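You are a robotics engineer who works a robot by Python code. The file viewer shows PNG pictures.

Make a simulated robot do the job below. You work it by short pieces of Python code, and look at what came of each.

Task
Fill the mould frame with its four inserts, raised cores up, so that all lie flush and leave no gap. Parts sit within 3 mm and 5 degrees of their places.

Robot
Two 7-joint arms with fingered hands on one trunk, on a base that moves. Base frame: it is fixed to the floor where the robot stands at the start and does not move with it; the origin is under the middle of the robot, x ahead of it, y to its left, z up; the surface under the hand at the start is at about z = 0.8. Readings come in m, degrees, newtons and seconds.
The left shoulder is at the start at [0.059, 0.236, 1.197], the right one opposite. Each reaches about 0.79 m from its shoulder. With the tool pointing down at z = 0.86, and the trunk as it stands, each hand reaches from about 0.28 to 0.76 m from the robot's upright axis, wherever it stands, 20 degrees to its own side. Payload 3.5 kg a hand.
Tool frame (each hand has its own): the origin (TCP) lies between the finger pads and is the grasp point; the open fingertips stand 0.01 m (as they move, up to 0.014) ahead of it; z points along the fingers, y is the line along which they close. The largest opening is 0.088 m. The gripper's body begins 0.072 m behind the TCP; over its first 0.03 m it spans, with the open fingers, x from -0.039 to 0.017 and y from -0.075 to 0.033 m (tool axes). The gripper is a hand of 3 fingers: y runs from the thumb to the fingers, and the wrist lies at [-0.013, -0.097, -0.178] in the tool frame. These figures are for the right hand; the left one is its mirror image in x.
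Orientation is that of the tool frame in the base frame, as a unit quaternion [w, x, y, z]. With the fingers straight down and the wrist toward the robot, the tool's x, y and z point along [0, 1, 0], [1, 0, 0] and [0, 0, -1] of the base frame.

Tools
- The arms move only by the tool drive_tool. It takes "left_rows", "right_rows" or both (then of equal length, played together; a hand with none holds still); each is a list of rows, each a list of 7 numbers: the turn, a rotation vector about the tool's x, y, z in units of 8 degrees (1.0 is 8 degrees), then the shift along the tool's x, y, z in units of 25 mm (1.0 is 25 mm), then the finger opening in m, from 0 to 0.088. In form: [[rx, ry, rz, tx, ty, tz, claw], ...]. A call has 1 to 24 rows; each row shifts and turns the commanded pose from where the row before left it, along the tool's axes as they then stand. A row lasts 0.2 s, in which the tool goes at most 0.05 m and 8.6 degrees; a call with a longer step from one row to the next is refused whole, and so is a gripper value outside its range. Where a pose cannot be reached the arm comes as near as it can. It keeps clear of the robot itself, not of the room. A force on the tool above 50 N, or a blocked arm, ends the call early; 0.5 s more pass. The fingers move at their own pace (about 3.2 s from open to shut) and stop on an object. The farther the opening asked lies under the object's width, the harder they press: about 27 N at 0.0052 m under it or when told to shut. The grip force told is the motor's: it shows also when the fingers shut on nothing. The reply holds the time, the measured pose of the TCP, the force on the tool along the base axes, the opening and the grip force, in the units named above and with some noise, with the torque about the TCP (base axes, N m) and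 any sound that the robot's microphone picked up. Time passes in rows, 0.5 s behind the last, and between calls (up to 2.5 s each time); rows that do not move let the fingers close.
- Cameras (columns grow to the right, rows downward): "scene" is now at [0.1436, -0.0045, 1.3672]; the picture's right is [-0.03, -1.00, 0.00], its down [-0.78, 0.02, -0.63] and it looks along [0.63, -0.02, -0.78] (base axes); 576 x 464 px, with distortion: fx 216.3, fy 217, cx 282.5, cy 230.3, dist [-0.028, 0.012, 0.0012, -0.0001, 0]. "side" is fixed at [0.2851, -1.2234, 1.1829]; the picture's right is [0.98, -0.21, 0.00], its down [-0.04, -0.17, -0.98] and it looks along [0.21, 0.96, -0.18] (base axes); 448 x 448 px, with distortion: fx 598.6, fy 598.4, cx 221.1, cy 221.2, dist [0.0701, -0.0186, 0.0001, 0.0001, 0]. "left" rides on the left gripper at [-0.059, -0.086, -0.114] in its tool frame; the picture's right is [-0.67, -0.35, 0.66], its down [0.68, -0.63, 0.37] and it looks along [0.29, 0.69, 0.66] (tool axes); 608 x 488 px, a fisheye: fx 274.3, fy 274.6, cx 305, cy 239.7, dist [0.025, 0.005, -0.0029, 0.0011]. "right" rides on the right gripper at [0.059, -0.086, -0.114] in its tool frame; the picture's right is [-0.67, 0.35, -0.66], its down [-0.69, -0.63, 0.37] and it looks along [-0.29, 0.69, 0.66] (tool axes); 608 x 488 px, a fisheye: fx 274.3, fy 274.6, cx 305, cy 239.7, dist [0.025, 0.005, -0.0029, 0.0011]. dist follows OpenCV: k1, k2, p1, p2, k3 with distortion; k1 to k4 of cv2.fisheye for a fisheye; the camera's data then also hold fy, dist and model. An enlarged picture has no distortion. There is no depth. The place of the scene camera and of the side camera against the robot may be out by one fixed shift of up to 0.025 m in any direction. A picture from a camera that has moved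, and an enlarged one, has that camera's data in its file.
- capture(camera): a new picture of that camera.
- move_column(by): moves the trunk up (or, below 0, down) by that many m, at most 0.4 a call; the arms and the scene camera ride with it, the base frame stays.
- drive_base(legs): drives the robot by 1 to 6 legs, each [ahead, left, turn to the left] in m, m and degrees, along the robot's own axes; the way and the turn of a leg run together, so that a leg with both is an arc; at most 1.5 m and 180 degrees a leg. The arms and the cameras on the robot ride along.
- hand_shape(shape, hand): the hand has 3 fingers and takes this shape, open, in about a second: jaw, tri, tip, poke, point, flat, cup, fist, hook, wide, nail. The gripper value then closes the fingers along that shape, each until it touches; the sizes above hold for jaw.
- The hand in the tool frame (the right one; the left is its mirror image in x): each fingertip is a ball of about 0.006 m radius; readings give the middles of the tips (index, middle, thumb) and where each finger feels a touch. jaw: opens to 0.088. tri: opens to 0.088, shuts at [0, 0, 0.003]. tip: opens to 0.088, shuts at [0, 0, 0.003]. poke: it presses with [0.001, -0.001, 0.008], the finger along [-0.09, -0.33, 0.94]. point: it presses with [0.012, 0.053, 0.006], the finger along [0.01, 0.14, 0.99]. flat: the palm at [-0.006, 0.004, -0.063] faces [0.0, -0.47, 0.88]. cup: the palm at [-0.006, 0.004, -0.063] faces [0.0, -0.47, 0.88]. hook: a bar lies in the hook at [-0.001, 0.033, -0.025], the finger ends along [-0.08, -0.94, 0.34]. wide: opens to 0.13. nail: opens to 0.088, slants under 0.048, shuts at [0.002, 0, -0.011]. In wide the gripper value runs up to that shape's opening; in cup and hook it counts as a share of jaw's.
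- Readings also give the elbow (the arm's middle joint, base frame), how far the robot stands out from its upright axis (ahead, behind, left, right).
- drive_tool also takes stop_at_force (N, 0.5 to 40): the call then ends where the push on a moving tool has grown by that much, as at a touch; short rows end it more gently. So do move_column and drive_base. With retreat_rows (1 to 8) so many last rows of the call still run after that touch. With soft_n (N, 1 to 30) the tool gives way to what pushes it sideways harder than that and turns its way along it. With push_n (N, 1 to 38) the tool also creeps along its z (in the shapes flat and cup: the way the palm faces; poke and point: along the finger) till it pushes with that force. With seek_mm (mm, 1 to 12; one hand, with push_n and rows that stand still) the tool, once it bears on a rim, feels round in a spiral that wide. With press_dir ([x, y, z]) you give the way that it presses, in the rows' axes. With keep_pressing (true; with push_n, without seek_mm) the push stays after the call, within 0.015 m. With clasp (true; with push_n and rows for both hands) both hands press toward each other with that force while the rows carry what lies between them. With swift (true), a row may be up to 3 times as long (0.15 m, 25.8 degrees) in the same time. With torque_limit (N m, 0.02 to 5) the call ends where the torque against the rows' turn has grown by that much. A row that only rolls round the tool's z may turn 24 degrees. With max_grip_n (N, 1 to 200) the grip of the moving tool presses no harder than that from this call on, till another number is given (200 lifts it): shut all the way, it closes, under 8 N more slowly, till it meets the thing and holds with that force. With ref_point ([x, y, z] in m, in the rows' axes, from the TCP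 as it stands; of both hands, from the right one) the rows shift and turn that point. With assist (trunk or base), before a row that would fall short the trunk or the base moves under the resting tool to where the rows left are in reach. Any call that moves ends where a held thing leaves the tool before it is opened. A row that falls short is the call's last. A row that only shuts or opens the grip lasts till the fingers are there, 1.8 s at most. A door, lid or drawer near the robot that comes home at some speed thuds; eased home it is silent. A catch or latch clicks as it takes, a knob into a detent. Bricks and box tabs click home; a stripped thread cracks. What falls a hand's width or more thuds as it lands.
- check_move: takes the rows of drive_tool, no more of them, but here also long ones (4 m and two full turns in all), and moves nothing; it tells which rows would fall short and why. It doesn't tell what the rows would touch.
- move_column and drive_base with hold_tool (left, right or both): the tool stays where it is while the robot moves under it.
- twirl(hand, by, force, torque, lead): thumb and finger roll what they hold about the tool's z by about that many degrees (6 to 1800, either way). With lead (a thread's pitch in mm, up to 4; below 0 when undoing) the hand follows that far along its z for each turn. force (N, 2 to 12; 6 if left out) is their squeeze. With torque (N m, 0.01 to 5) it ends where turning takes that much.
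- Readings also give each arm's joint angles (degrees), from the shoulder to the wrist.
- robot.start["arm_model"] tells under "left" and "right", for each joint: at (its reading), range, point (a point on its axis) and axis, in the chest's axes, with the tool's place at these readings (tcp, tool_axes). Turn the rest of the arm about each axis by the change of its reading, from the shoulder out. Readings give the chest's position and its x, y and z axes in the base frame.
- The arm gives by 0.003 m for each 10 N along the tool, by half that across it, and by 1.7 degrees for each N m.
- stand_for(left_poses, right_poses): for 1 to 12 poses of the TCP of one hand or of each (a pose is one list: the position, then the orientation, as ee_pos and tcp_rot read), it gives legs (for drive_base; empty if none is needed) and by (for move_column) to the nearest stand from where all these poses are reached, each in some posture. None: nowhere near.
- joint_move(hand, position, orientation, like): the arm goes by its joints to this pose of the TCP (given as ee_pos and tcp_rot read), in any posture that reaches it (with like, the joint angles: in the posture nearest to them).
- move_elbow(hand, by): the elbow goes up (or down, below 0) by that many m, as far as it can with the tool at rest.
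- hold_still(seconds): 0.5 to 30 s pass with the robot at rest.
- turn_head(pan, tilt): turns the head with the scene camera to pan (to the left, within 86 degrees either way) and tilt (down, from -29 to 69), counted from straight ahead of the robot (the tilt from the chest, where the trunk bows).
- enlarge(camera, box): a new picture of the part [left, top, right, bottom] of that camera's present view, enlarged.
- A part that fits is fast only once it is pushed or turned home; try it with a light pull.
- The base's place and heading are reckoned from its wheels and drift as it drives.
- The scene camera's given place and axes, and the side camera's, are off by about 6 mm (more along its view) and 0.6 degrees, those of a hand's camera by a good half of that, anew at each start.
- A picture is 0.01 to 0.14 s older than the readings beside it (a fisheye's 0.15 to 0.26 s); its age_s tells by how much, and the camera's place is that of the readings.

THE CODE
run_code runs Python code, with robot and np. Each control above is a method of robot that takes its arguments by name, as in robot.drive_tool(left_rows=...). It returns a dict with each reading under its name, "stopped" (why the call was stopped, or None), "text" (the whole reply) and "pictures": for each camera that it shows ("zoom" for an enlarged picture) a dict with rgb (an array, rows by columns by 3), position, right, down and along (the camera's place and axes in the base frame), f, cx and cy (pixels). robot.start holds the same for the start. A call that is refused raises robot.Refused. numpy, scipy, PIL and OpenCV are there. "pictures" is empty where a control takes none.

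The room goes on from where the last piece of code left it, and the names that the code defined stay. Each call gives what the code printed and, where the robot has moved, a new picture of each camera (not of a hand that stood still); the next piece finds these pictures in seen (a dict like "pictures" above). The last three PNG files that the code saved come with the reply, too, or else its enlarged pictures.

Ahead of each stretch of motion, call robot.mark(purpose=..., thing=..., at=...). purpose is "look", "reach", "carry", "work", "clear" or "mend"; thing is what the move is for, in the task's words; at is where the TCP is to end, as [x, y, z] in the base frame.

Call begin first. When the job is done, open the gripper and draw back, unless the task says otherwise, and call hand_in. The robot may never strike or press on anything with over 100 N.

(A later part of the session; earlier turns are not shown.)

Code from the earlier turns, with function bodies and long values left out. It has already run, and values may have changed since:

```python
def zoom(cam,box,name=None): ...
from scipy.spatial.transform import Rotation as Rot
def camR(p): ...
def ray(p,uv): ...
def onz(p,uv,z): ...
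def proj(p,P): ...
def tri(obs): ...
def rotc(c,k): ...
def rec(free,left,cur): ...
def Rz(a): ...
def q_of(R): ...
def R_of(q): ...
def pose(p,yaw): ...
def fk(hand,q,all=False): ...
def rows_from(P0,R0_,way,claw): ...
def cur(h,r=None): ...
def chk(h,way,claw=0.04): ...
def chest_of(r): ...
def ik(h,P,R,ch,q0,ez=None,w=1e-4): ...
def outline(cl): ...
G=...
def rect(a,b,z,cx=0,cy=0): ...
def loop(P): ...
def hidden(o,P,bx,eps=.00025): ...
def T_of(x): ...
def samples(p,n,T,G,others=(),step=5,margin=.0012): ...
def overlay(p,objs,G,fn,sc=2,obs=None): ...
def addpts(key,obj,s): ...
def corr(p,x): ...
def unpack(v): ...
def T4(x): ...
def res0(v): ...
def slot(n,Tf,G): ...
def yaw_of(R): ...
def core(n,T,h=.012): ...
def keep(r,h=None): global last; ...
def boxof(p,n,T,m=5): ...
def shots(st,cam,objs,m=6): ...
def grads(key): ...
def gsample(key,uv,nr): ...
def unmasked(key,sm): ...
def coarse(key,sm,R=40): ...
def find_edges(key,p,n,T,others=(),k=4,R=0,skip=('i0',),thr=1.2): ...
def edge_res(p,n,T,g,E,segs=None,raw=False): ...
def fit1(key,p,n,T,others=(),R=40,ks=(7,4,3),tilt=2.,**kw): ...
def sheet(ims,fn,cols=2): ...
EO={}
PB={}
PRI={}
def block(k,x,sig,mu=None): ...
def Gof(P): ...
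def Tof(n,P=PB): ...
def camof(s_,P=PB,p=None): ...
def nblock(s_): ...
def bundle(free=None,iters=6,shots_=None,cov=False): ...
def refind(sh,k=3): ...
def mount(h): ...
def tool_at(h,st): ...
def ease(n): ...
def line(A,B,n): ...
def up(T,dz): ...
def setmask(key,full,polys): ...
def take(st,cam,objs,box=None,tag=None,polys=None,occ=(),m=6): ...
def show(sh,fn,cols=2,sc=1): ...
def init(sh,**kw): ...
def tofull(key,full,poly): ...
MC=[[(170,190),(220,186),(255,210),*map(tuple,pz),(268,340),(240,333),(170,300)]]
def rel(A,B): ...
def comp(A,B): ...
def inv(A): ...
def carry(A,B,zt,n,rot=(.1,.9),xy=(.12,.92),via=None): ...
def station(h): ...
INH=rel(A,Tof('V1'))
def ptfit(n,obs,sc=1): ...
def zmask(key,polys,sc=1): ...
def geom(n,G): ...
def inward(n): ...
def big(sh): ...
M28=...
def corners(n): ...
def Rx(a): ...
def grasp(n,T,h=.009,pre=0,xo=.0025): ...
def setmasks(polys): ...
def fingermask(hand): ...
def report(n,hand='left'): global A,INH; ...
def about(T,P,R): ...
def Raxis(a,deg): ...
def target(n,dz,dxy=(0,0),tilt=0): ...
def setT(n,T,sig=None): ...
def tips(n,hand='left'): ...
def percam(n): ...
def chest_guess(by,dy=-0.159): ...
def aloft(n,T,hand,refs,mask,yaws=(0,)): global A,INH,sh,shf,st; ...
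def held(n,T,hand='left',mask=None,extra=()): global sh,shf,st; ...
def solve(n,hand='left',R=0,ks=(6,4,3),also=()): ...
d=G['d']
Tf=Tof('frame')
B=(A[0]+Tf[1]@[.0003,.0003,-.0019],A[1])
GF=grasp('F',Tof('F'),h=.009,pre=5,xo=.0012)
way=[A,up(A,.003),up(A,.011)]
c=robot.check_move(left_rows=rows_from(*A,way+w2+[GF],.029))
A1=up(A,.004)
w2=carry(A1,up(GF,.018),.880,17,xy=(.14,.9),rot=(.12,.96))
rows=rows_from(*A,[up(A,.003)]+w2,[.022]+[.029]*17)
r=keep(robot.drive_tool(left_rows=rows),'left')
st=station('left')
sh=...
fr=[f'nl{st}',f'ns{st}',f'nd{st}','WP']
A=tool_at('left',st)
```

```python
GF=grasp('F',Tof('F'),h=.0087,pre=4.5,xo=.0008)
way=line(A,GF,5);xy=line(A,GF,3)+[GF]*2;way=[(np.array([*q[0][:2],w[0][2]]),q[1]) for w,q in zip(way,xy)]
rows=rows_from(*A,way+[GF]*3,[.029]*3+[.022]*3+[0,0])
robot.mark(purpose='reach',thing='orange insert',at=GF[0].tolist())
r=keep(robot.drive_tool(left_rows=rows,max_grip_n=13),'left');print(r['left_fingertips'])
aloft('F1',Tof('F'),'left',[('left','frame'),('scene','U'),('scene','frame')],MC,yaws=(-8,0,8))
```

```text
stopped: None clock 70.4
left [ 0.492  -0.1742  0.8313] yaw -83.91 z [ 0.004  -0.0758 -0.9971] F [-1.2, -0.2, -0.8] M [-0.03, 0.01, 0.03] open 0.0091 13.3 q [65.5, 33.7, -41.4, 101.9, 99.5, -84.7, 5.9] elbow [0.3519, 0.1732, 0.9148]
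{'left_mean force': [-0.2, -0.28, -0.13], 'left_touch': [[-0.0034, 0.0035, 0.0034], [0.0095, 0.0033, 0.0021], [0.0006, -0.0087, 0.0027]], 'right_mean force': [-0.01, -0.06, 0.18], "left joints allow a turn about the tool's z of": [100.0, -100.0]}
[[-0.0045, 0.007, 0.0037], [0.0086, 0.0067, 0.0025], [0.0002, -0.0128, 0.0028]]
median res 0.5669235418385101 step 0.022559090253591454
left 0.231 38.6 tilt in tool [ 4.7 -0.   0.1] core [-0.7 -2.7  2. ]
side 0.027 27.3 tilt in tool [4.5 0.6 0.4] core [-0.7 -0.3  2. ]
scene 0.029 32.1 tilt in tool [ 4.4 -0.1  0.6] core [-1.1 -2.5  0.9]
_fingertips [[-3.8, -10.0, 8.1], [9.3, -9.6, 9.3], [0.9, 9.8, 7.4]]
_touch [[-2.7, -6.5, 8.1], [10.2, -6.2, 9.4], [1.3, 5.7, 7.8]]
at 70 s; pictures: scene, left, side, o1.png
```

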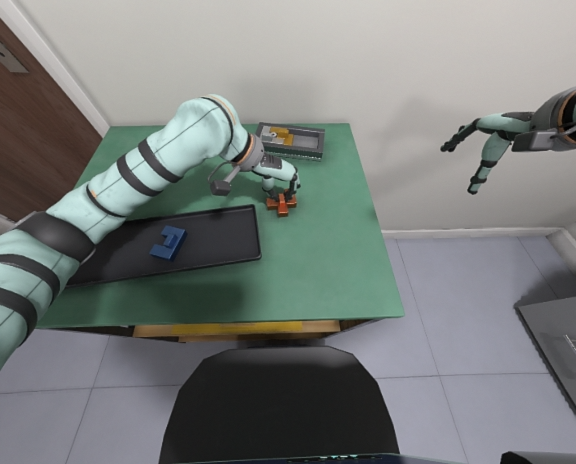

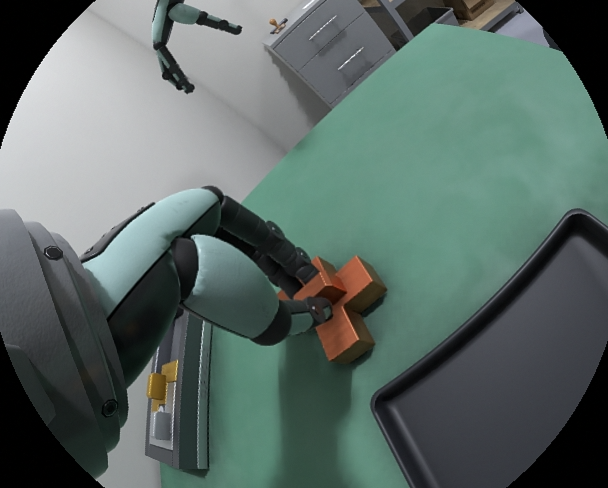

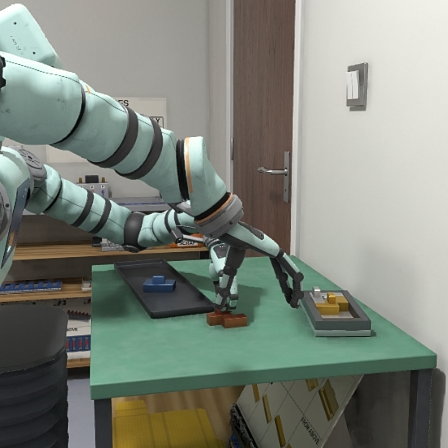

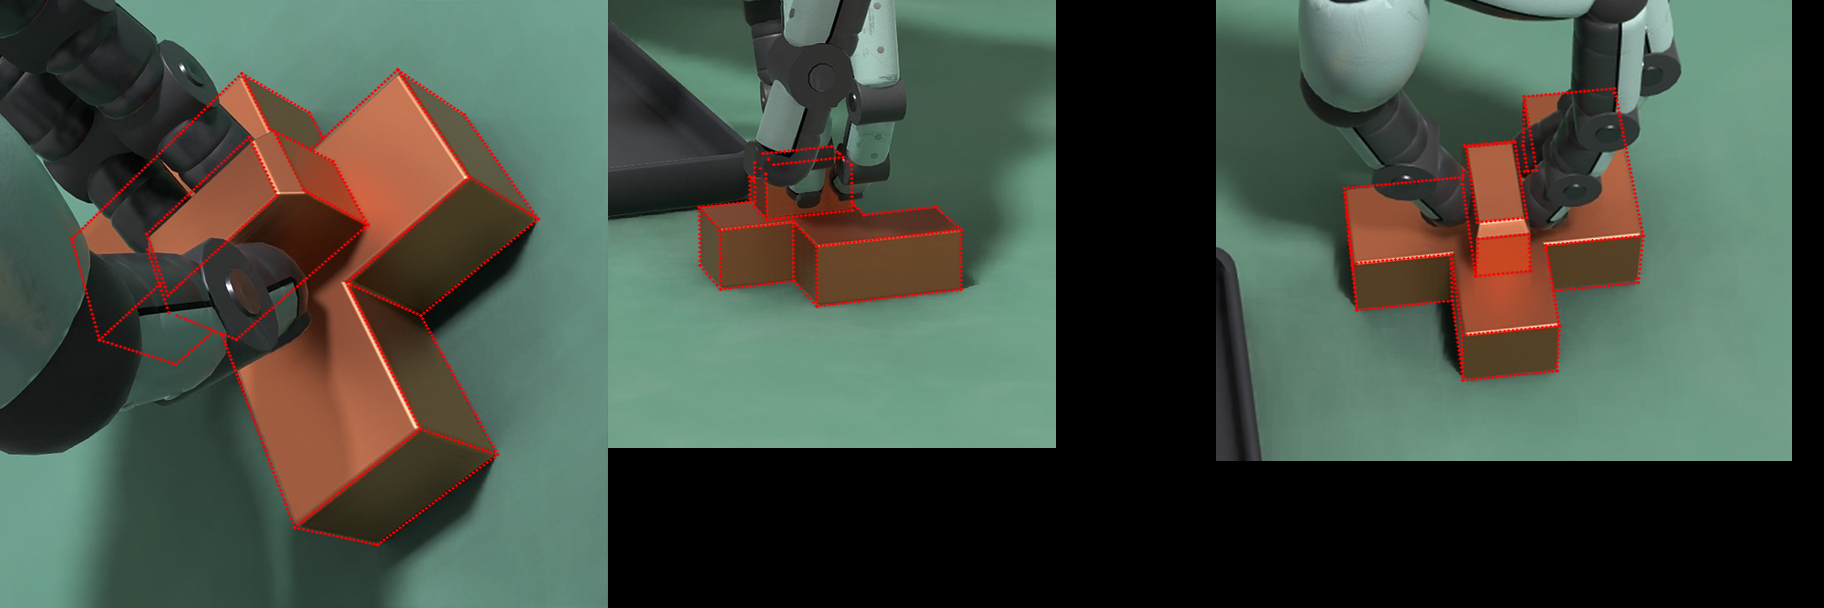

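```python
robot.mark(purpose='carry',thing='orange insert',at=target('F',0)[0].tolist())
B=up(A,.012)
r=keep(robot.drive_tool(left_rows=rows_from(*A,line(A,B,5),0)),'left');print(r['left_fingertips'])
aloft('F2',up(Tof('F1'),.0115),'left',[('left','frame'),('scene','U')],MC,yaws=(-8,0,8))
```

```text
stopped: None clock 71.9
left [ 0.4924 -0.1737  0.8438] yaw -83.91 z [ 0.004  -0.0758 -0.9971] F [0.9, 0.1, -3.7] M [0.02, 0.02, 0.01] open 0.0089 12.7 q [67.0, 34.5, -41.2, 102.6, 101.0, -85.5, 7.3] elbow [0.3576, 0.1755, 0.923]
{'left_touch': [[-0.0035, 0.0033, 0.0028], [0.0094, 0.0024, 0.0027], [0.0003, -0.0087, 0.0019]], "left joints allow a turn about the tool's z of": [90.0, -110.0]}
[[-0.0045, 0.007, 0.0037], [0.0086, 0.0067, 0.0025], [0.0002, -0.0128, 0.0028]]
median res 0.44694762203948957 step 0.013944096298104449
left 0.243 39.5 tilt in tool [ 6.5 -1.1  0.5] core [-0.6 -2.9  2.5]
side 0.039 26.8 tilt in tool [ 6.  -0.7  1.1] core [-1.5 -1.5  2.2]
scene 0.041 31.2 tilt in tool [ 5.8 -1.4  1. ] core [-0.9 -3.2  2.6]
_fingertips [[-3.8, -10.2, 8.8], [9.3, -9.7, 10.2], [0.8, 9.6, 7.6]]
_touch [[-2.8, -6.4, 9.3], [10.1, -5.4, 9.6], [0.9, 5.6, 8.9]]
at 72 s; pictures: scene, left, side, o1.png
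```

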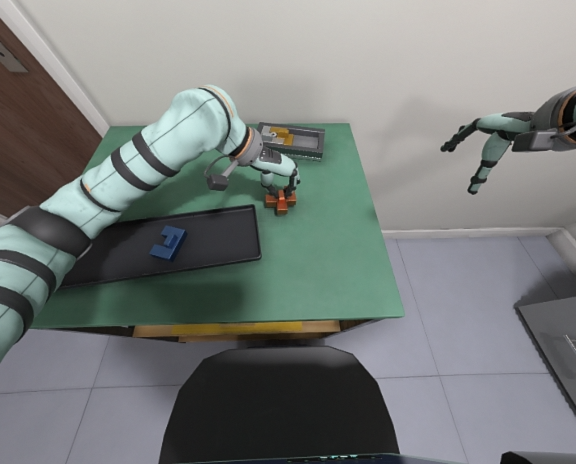

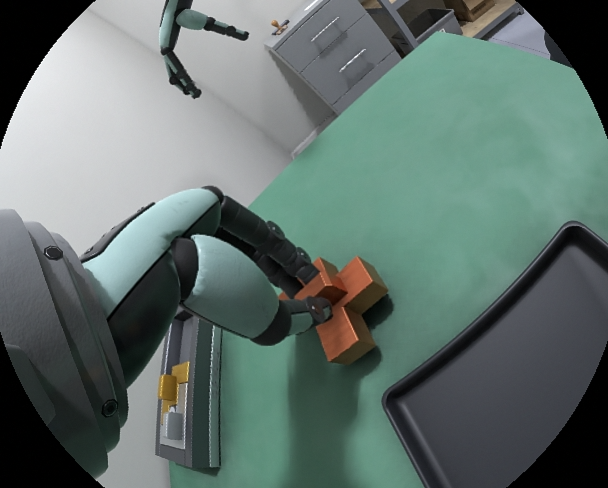

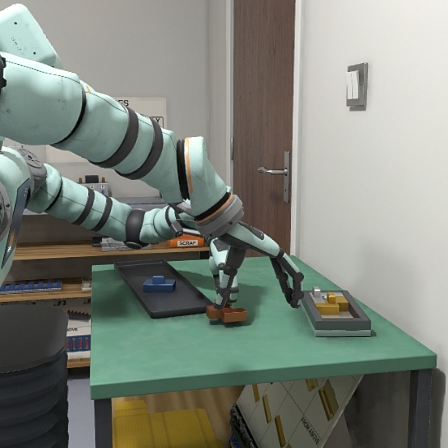

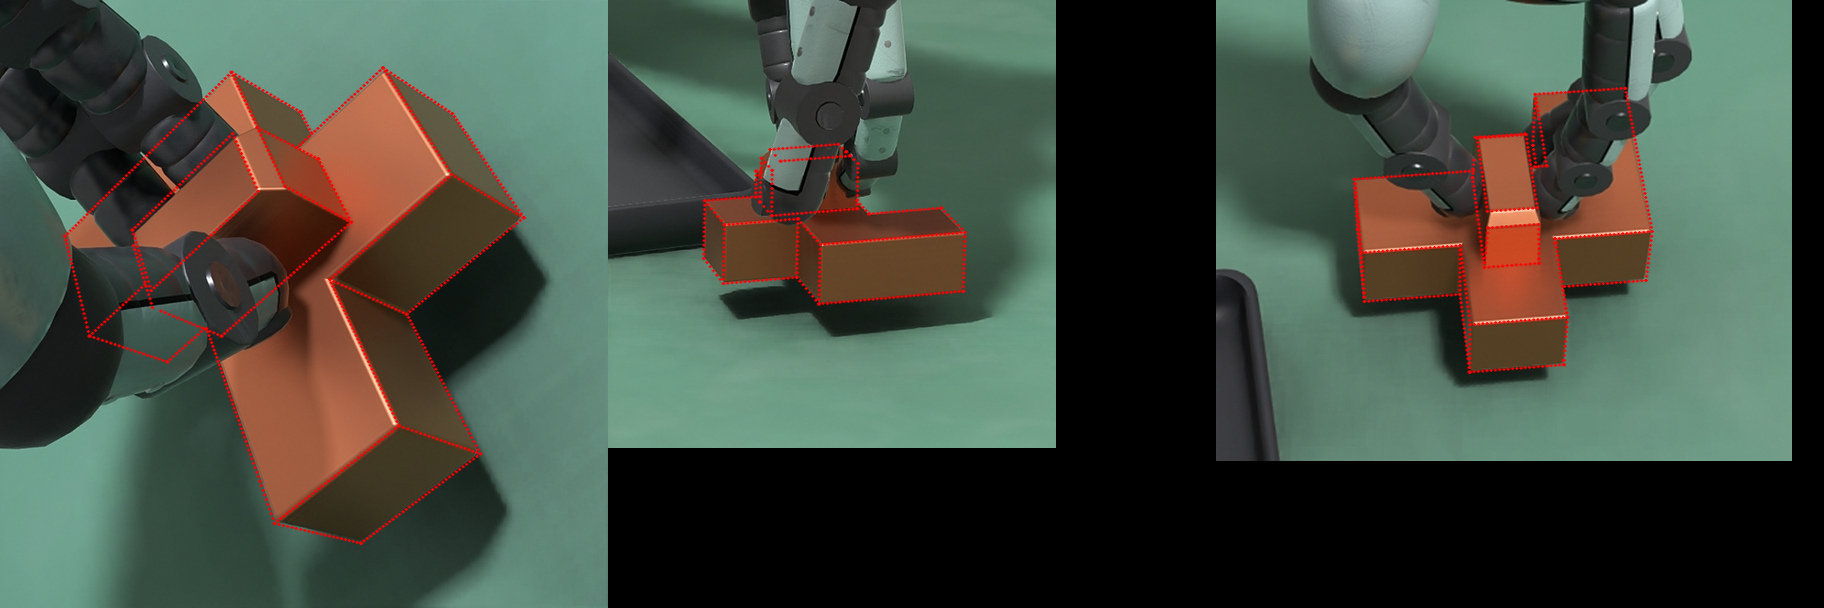

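```python
B=target('F',G['d']+.008,dxy=(0,-.0007),tilt=-.8)
way=carry(A,B,.888,19,xy=(.06,.80),rot=(.04,.86));rows=rows_from(*A,way,0)
c=robot.check_move(left_rows=rows_from(*A,way+[target('F',0)],0));print(c['text'],np.abs(np.array(rows)).max(0));assert 'every row' in c['text']
print(np.array([w[0]-B[0] for w in way[9:]]))
r=keep(robot.drive_tool(left_rows=rows),'left');print(r['left_fingertips'],B[0])
held('F3',comp(B,INH),mask=MC,extra=['V7','WP']);solve('F3',R=24);percam('F3')
```

```text
every row is in reach
left fingertips at the last pose, as now bent (base frame): [[0.702, -0.23, 0.843], [0.704, -0.217, 0.843], [0.683, -0.222, 0.841]] [0.0242 0.1032 0.878  0.6497 0.7408 0.4037 0.    ]
[[-0.0628  0.0157  0.0188]
 [-0.0435  0.0109  0.0188]
 [-0.0268  0.0067  0.0188]
 [-0.0134  0.0034  0.0188]
 [-0.0042  0.001   0.0172]
 [-0.0001  0.      0.0137]
 [ 0.      0.      0.0092]
 [ 0.      0.      0.0048]
 [ 0.      0.      0.0014]
 [ 0.      0.      0.    ]]
stopped: None clock 76.5
left [ 0.6945 -0.2239  0.8707] yaw -10.88 z [ 0.1298 -0.0066 -0.9915] F [0.3, 0.4, -4.0] M [0.0, 0.01, 0.03] open 0.0089 13.3 q [89.0, 13.0, -48.5, 59.5, 53.9, -84.5, 71.9] elbow [0.3986, 0.0315, 0.9922]
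{'left_touch': [[-0.0058, 0.0018, 0.0018], [0.0102, 0.0027, 0.0025], [-0.0009, -0.0098, 0.0022]], "left joints allow a turn about the tool's z of": [60.0, -40.0]}
[[-0.0061, 0.0056, 0.003], [0.0095, 0.0068, 0.0029], [-0.0017, -0.013, 0.002]] [ 0.6956 -0.224   0.8692]
median res 0.3839663924526133 step 0.012052375164492585
median res 0.3424860386442064 step 0.004707490060340248
median res 0.6356973658328877 step 0.12111115912668853
median res 0.5744862648610932 step 0.1474316138845396
median res 0.5151257783625223 step 0.03800943130259731
median res 0.45210399517186306 step 0.018554531036235708
tool [ 0.6966 -0.2251  0.8702] core in tool [-1.1392 -3.7192  2.8965] tilt in tool [ 5.8212 -2.7893  1.6436]
F3 corners in frame (top | bottom)
[[ 10.17 -57.41  27.37  10.75 -57.96   9.63]
 [ 10.85 -35.41  26.71  11.43 -35.95   8.98]
 [ 32.84 -36.07  27.45  33.43 -36.61   9.72]
 [ 34.18   7.25  26.17  34.76   6.71   8.43]
 [ 12.87   7.89  25.45  13.45   7.34   7.71]
 [ 12.19 -14.11  26.1   12.77 -14.66   8.37]
 [-31.81 -12.8   24.61 -31.23 -13.34   6.88]
 [-32.47 -34.12  25.25 -31.89 -34.66   7.52]
 [-10.47 -34.77  25.99  -9.89 -35.32   8.26]
 [-11.15 -56.77  26.65 -10.57 -57.32   8.91]]
turn off slot (frame axes) [-1.7332 -1.9072 -1.7393]
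off slot mm [ 0.9665 -2.9586 26.3295]
_fingertips [[-4.7, -9.6, 9.6], [10.9, -10.3, 10.6], [-0.8, 9.1, 8.9]]
_touch [[-4.6, -5.7, 10.4], [11.5, -6.2, 10.6], [0.0, 5.9, 9.1]]
left 0.247 48 [ 5.9128 -2.6272  1.4552] 0.4559958085219469
side 0.043 42 [ 6.2916 -2.9365  1.2897] 0.35255233143349296
scene 0.045 50 [ 6.1451 -2.5925  1.3546] 0.6118426962803403
at 77 s; pictures: scene, left, side, o1.png
```

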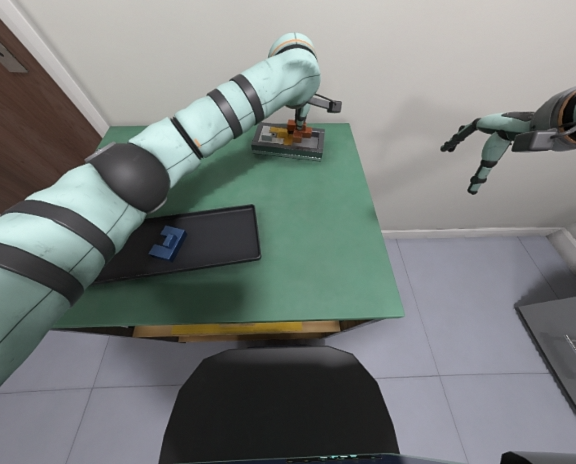

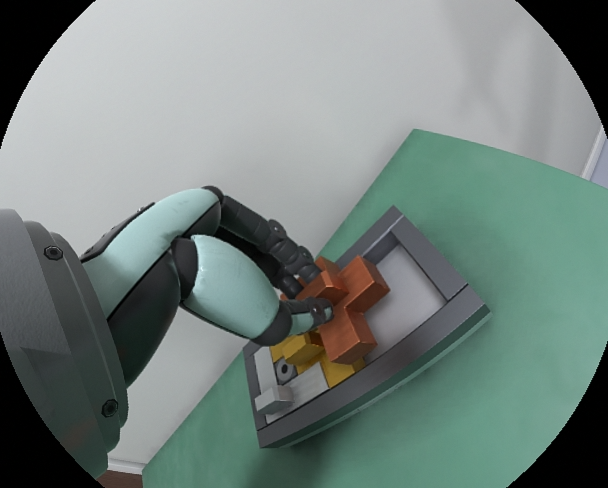

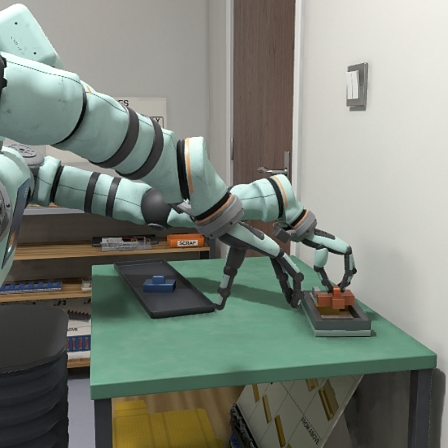

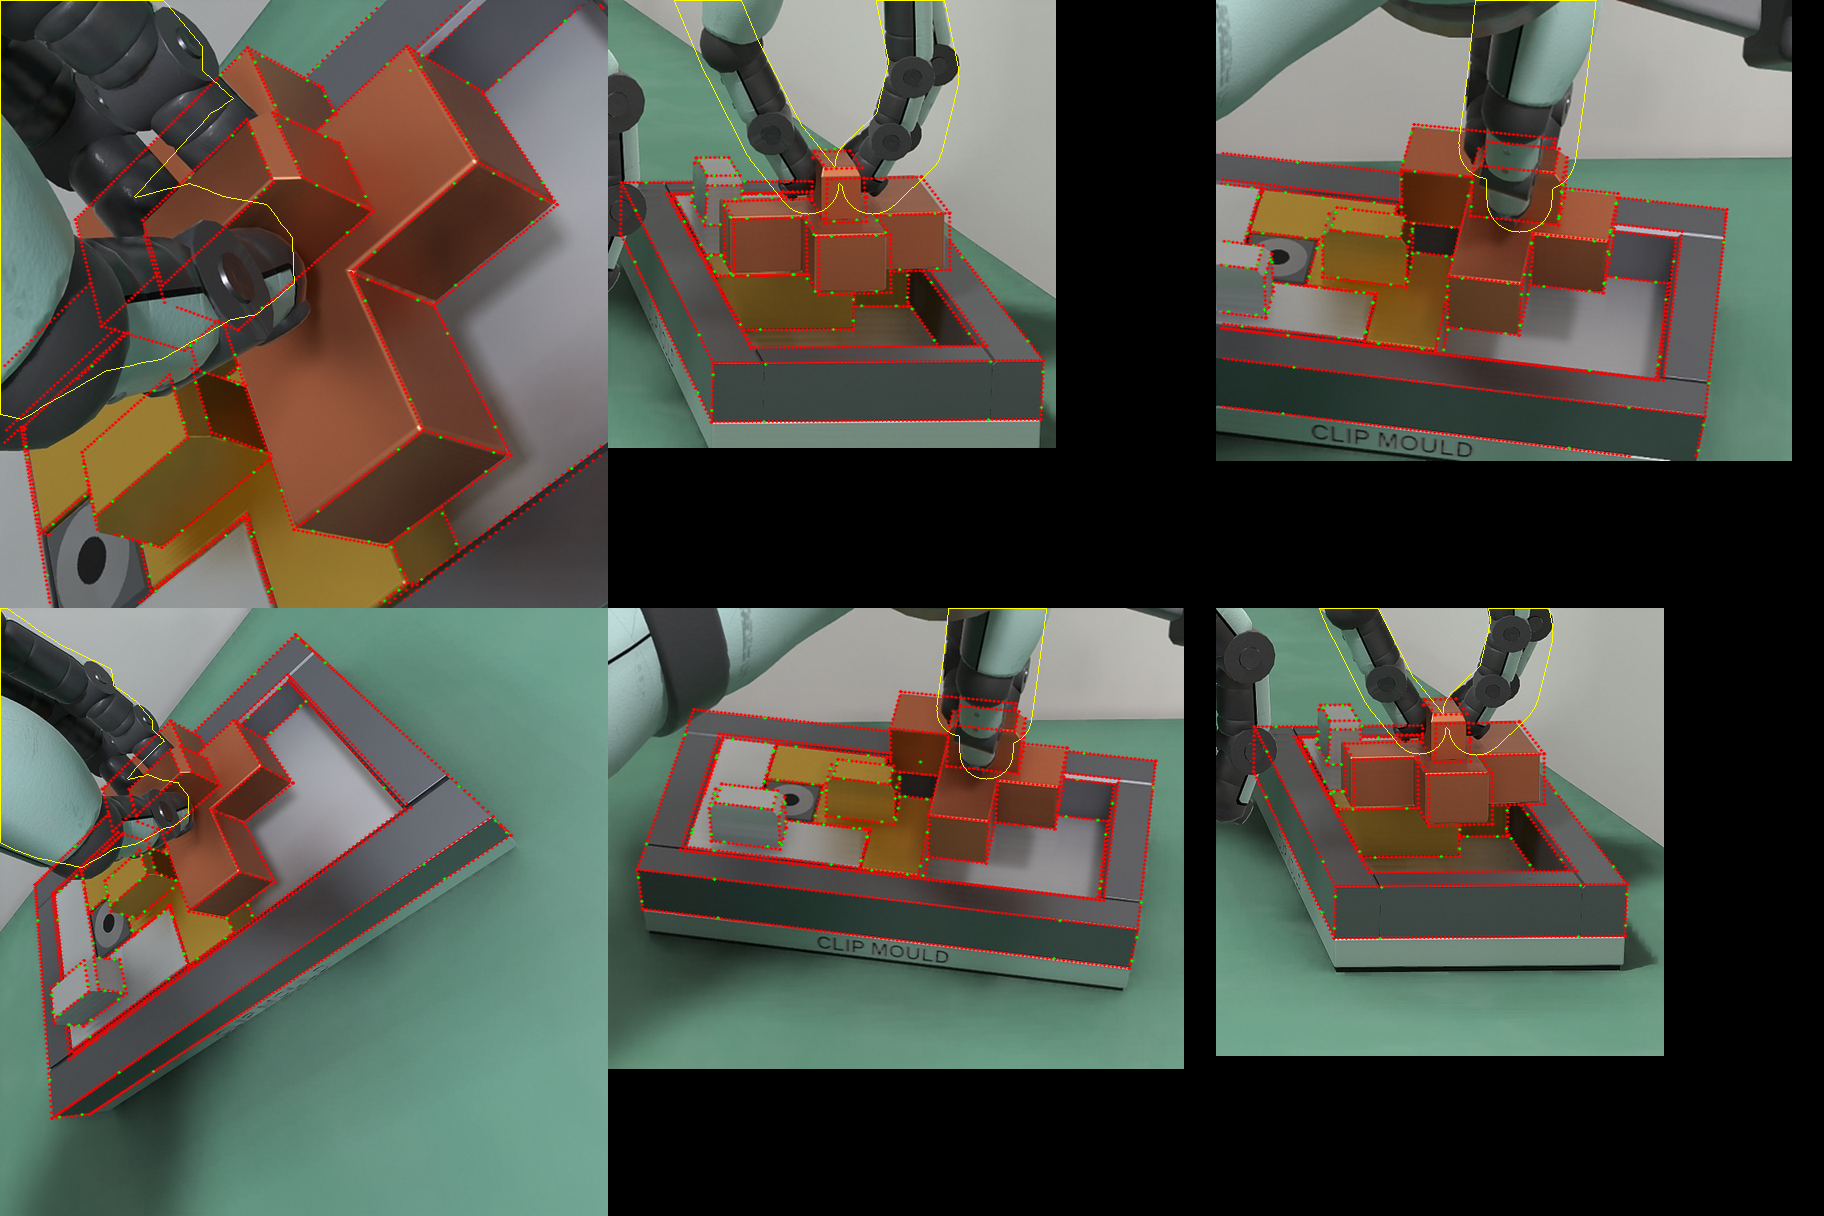

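```python
B=target('F',G['d']+.0018,dxy=(0,-.0015))
r=keep(robot.drive_tool(left_rows=rows_from(*A,line(A,B,3),0),stop_at_force=4),'left')
MC2=[MC[0],(np.array(MC[0])+[4,7]).tolist()]
held('F4',comp(B,INH),mask=MC2,extra=['V7','WP']);solve('F4',R=12);percam('F4')
```

```text
stopped: None clock 77.5
left [ 0.6953 -0.2249  0.8646] yaw -9.07 z [ 0.1018  0.0345 -0.9942] F [0.3, 0.9, -3.5] M [-0.02, 0.02, 0.02] open 0.0089 12.9 q [90.5, 10.6, -48.7, 55.0, 54.3, -86.3, 72.5] elbow [0.3927, 0.0174, 0.9972]
{'left_touch': [[-0.0059, 0.0022, 0.0021], [0.0089, 0.0026, 0.0013], [-0.0013, -0.0094, 0.0017]], "left joints allow a turn about the tool's z of": [60.0, -30.0]}
median res 0.4496820799157052 step 0.01124014677678652
median res 0.3694653722061529 step 0.01893764367836682
median res 0.5639336237057818 step 0.08202697861643304
median res 0.5383696301844769 step 0.13076488115969218
median res 0.4524718352926984 step 0.04571566516651204
median res 0.4140128177290159 step 0.03232410032146193
tool [ 0.6966 -0.2253  0.8648] core in tool [-1.4863 -4.3491  3.1537] tilt in tool [ 5.8306 -3.6755 -0.4278]
F4 corners in frame (top | bottom)
[[ 11.31 -57.04  20.99  11.35 -57.33   3.25]
 [ 10.4  -35.04  20.63  10.43 -35.33   2.88]
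 [ 32.4  -34.13  20.66  32.43 -34.42   2.91]
 [ 30.6    9.19  19.94  30.64   8.89   2.19]
 [  9.28   8.3   19.91   9.32   8.01   2.16]
 [ 10.2  -13.7   20.27  10.23 -13.99   2.52]
 [-33.81 -15.52  20.21 -33.77 -15.82   2.47]
 [-32.92 -36.84  20.57 -32.89 -37.13   2.82]
 [-10.92 -35.93  20.6  -10.89 -36.22   2.85]
 [-10.01 -57.92  20.97  -9.97 -58.22   3.22]]
turn off slot (frame axes) [-0.9518 -0.0969  2.3769]
off slot mm [-0.49   -3.086  20.6527]
_fingertips [[-4.7, -10.1, 9.9], [10.8, -10.5, 10.6], [-0.7, 9.5, 9.7]]
_touch [[-4.5, -6.6, 10.4], [10.2, -7.0, 12.2], [0.1, 5.0, 9.9]]
left 0.244 48 [ 5.8306 -2.3542  1.2806] 0.4373335085677704
side 0.04 44 [ 5.708  -2.7973 -0.7847] 0.22050570909340972
scene 0.042 46 [ 5.4013 -3.1361 -1.0153] 0.4414672961047712
at 78 s; pictures: scene, left, side, o1.png
```

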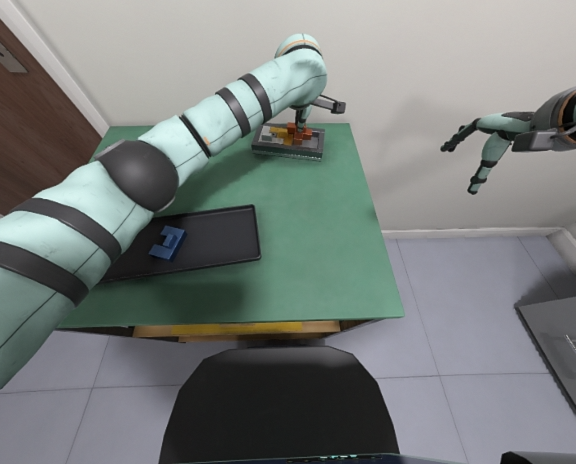

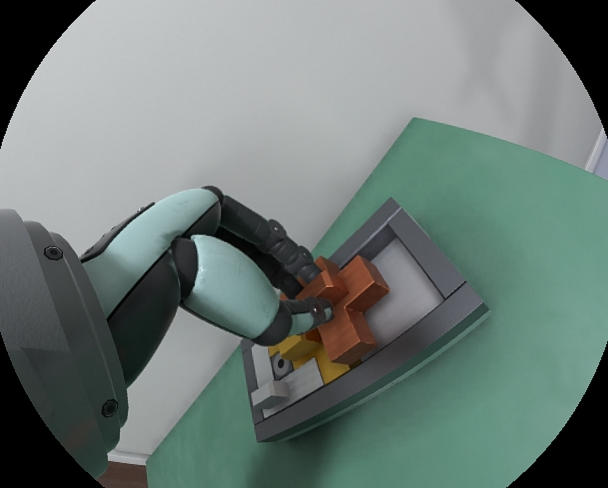

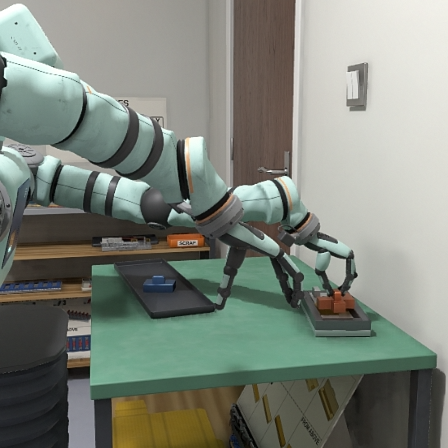

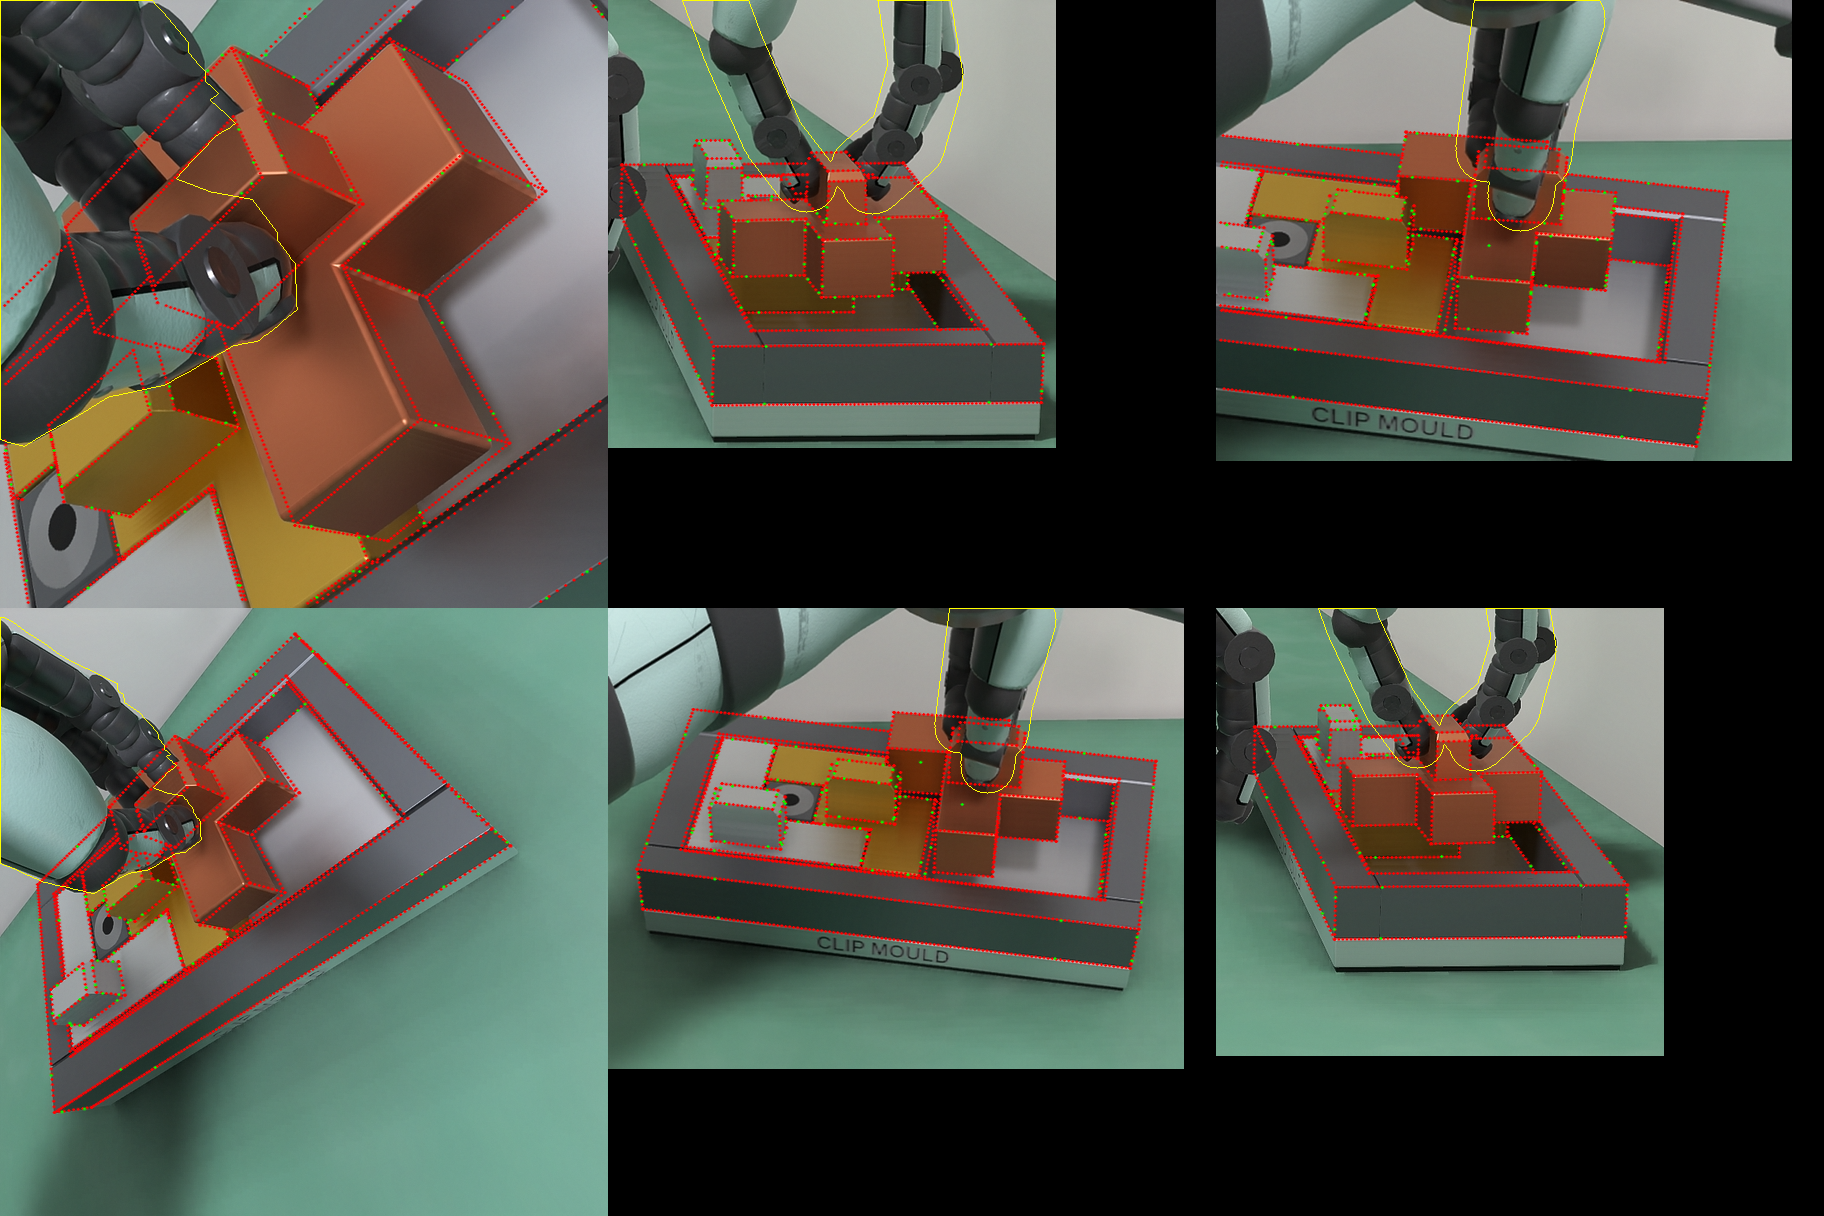

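```python
d=G['d']
def tg(n,z,x,y,yaw=0):
    B=target(n,z,dxy=(x,y));return about(B,core(n,comp(B,INH)),Rz(yaw))
B1=tg('F',d+.0012,.0001,-.002,.4)
way=line(A,B1,2)+[tg('F',z,.0001,y,.4) for z,y in((d-.0002,-.002),(d-.0018,-.002),(d-.004,-.002),(.011,-.0016),(.0085,-.001),(.006,-.0003),(.0038,.0005),(.002,.0012),(.0006,.0014),(-.0005,.0014),(-.0012,.0014))]
r=keep(robot.drive_tool(left_rows=rows_from(*A,way,0),stop_at_force=6),'left');B=way[-1];print(B[0])
held('F5',comp((cur('left')[0]+[.001,-.0005,0],B[1]),INH),mask=MC2,extra=['V7','WP']);solve('F5',R=16)
```

```text
stopped: None clock 80.4
left [ 0.6954 -0.2206  0.8428] yaw -11.15 z [ 0.1076  0.0422 -0.9933] F [1.8, -2.6, 0.0] M [0.02, 0.04, 0.03] open 0.0083 13.0 q [88.4, 11.0, -49.8, 55.1, 52.5, -82.7, 69.6] elbow [0.3923, 0.023, 0.9852]
{'left_touch': [[-0.0062, 0.0029, 0.0018], [0.009, 0.0032, 0.0025], [-0.0004, -0.0082, 0.0011]], "left joints allow a turn about the tool's z of": [60.0, -40.0]}
[ 0.698  -0.2216  0.843 ]
median res 0.46425982926298104 step 0.1047160953678751
median res 0.35821172895287845 step 0.04046965411766669
median res 0.3855376284803938 step 0.026286006042983978
median res 0.4394493596415151 step 0.031069131800248558
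median res 0.38942320210561987 step 0.03952265290534738
median res 0.34799961504867916 step 0.007806853611854215
tool [ 0.6972 -0.2214  0.8432] core in tool [-2.0944 -3.9678  2.1479] tilt in tool [ 5.6161 -3.4175  0.244 ]
F5 corners in frame (top | bottom)
[[ 10.12 -53.92  -0.18  10.15 -53.85 -17.93]
 [ 10.19 -31.9   -0.1   10.23 -31.83 -17.85]
 [ 32.21 -31.97  -0.06  32.25 -31.91 -17.81]
 [ 32.36  11.39   0.1   32.39  11.45 -17.65]
 [ 11.02  11.46   0.05  11.06  11.52 -17.7 ]
 [ 10.95 -10.56  -0.03  10.98 -10.5  -17.78]
 [-33.1  -10.41  -0.12 -33.06 -10.35 -17.87]
 [-33.17 -31.75  -0.19 -33.13 -31.68 -17.94]
 [-11.15 -31.82  -0.15 -11.11 -31.76 -17.9 ]
 [-11.22 -53.84  -0.23 -11.18 -53.78 -17.98]]
turn off slot (frame axes) [ 0.2065 -0.1194 -0.1936]
off slot mm [-0.4198  0.8936  0.0398]
_fingertips [[-3.9, -9.8, 8.9], [10.9, -11.1, 10.3], [1.3, 8.5, 7.9]]
_touch [[-4.1, -7.0, 9.8], [11.1, -7.3, 10.0], [1.6, 4.1, 9.7]]
at 80 s; pictures: scene, left, side, o1.png
```

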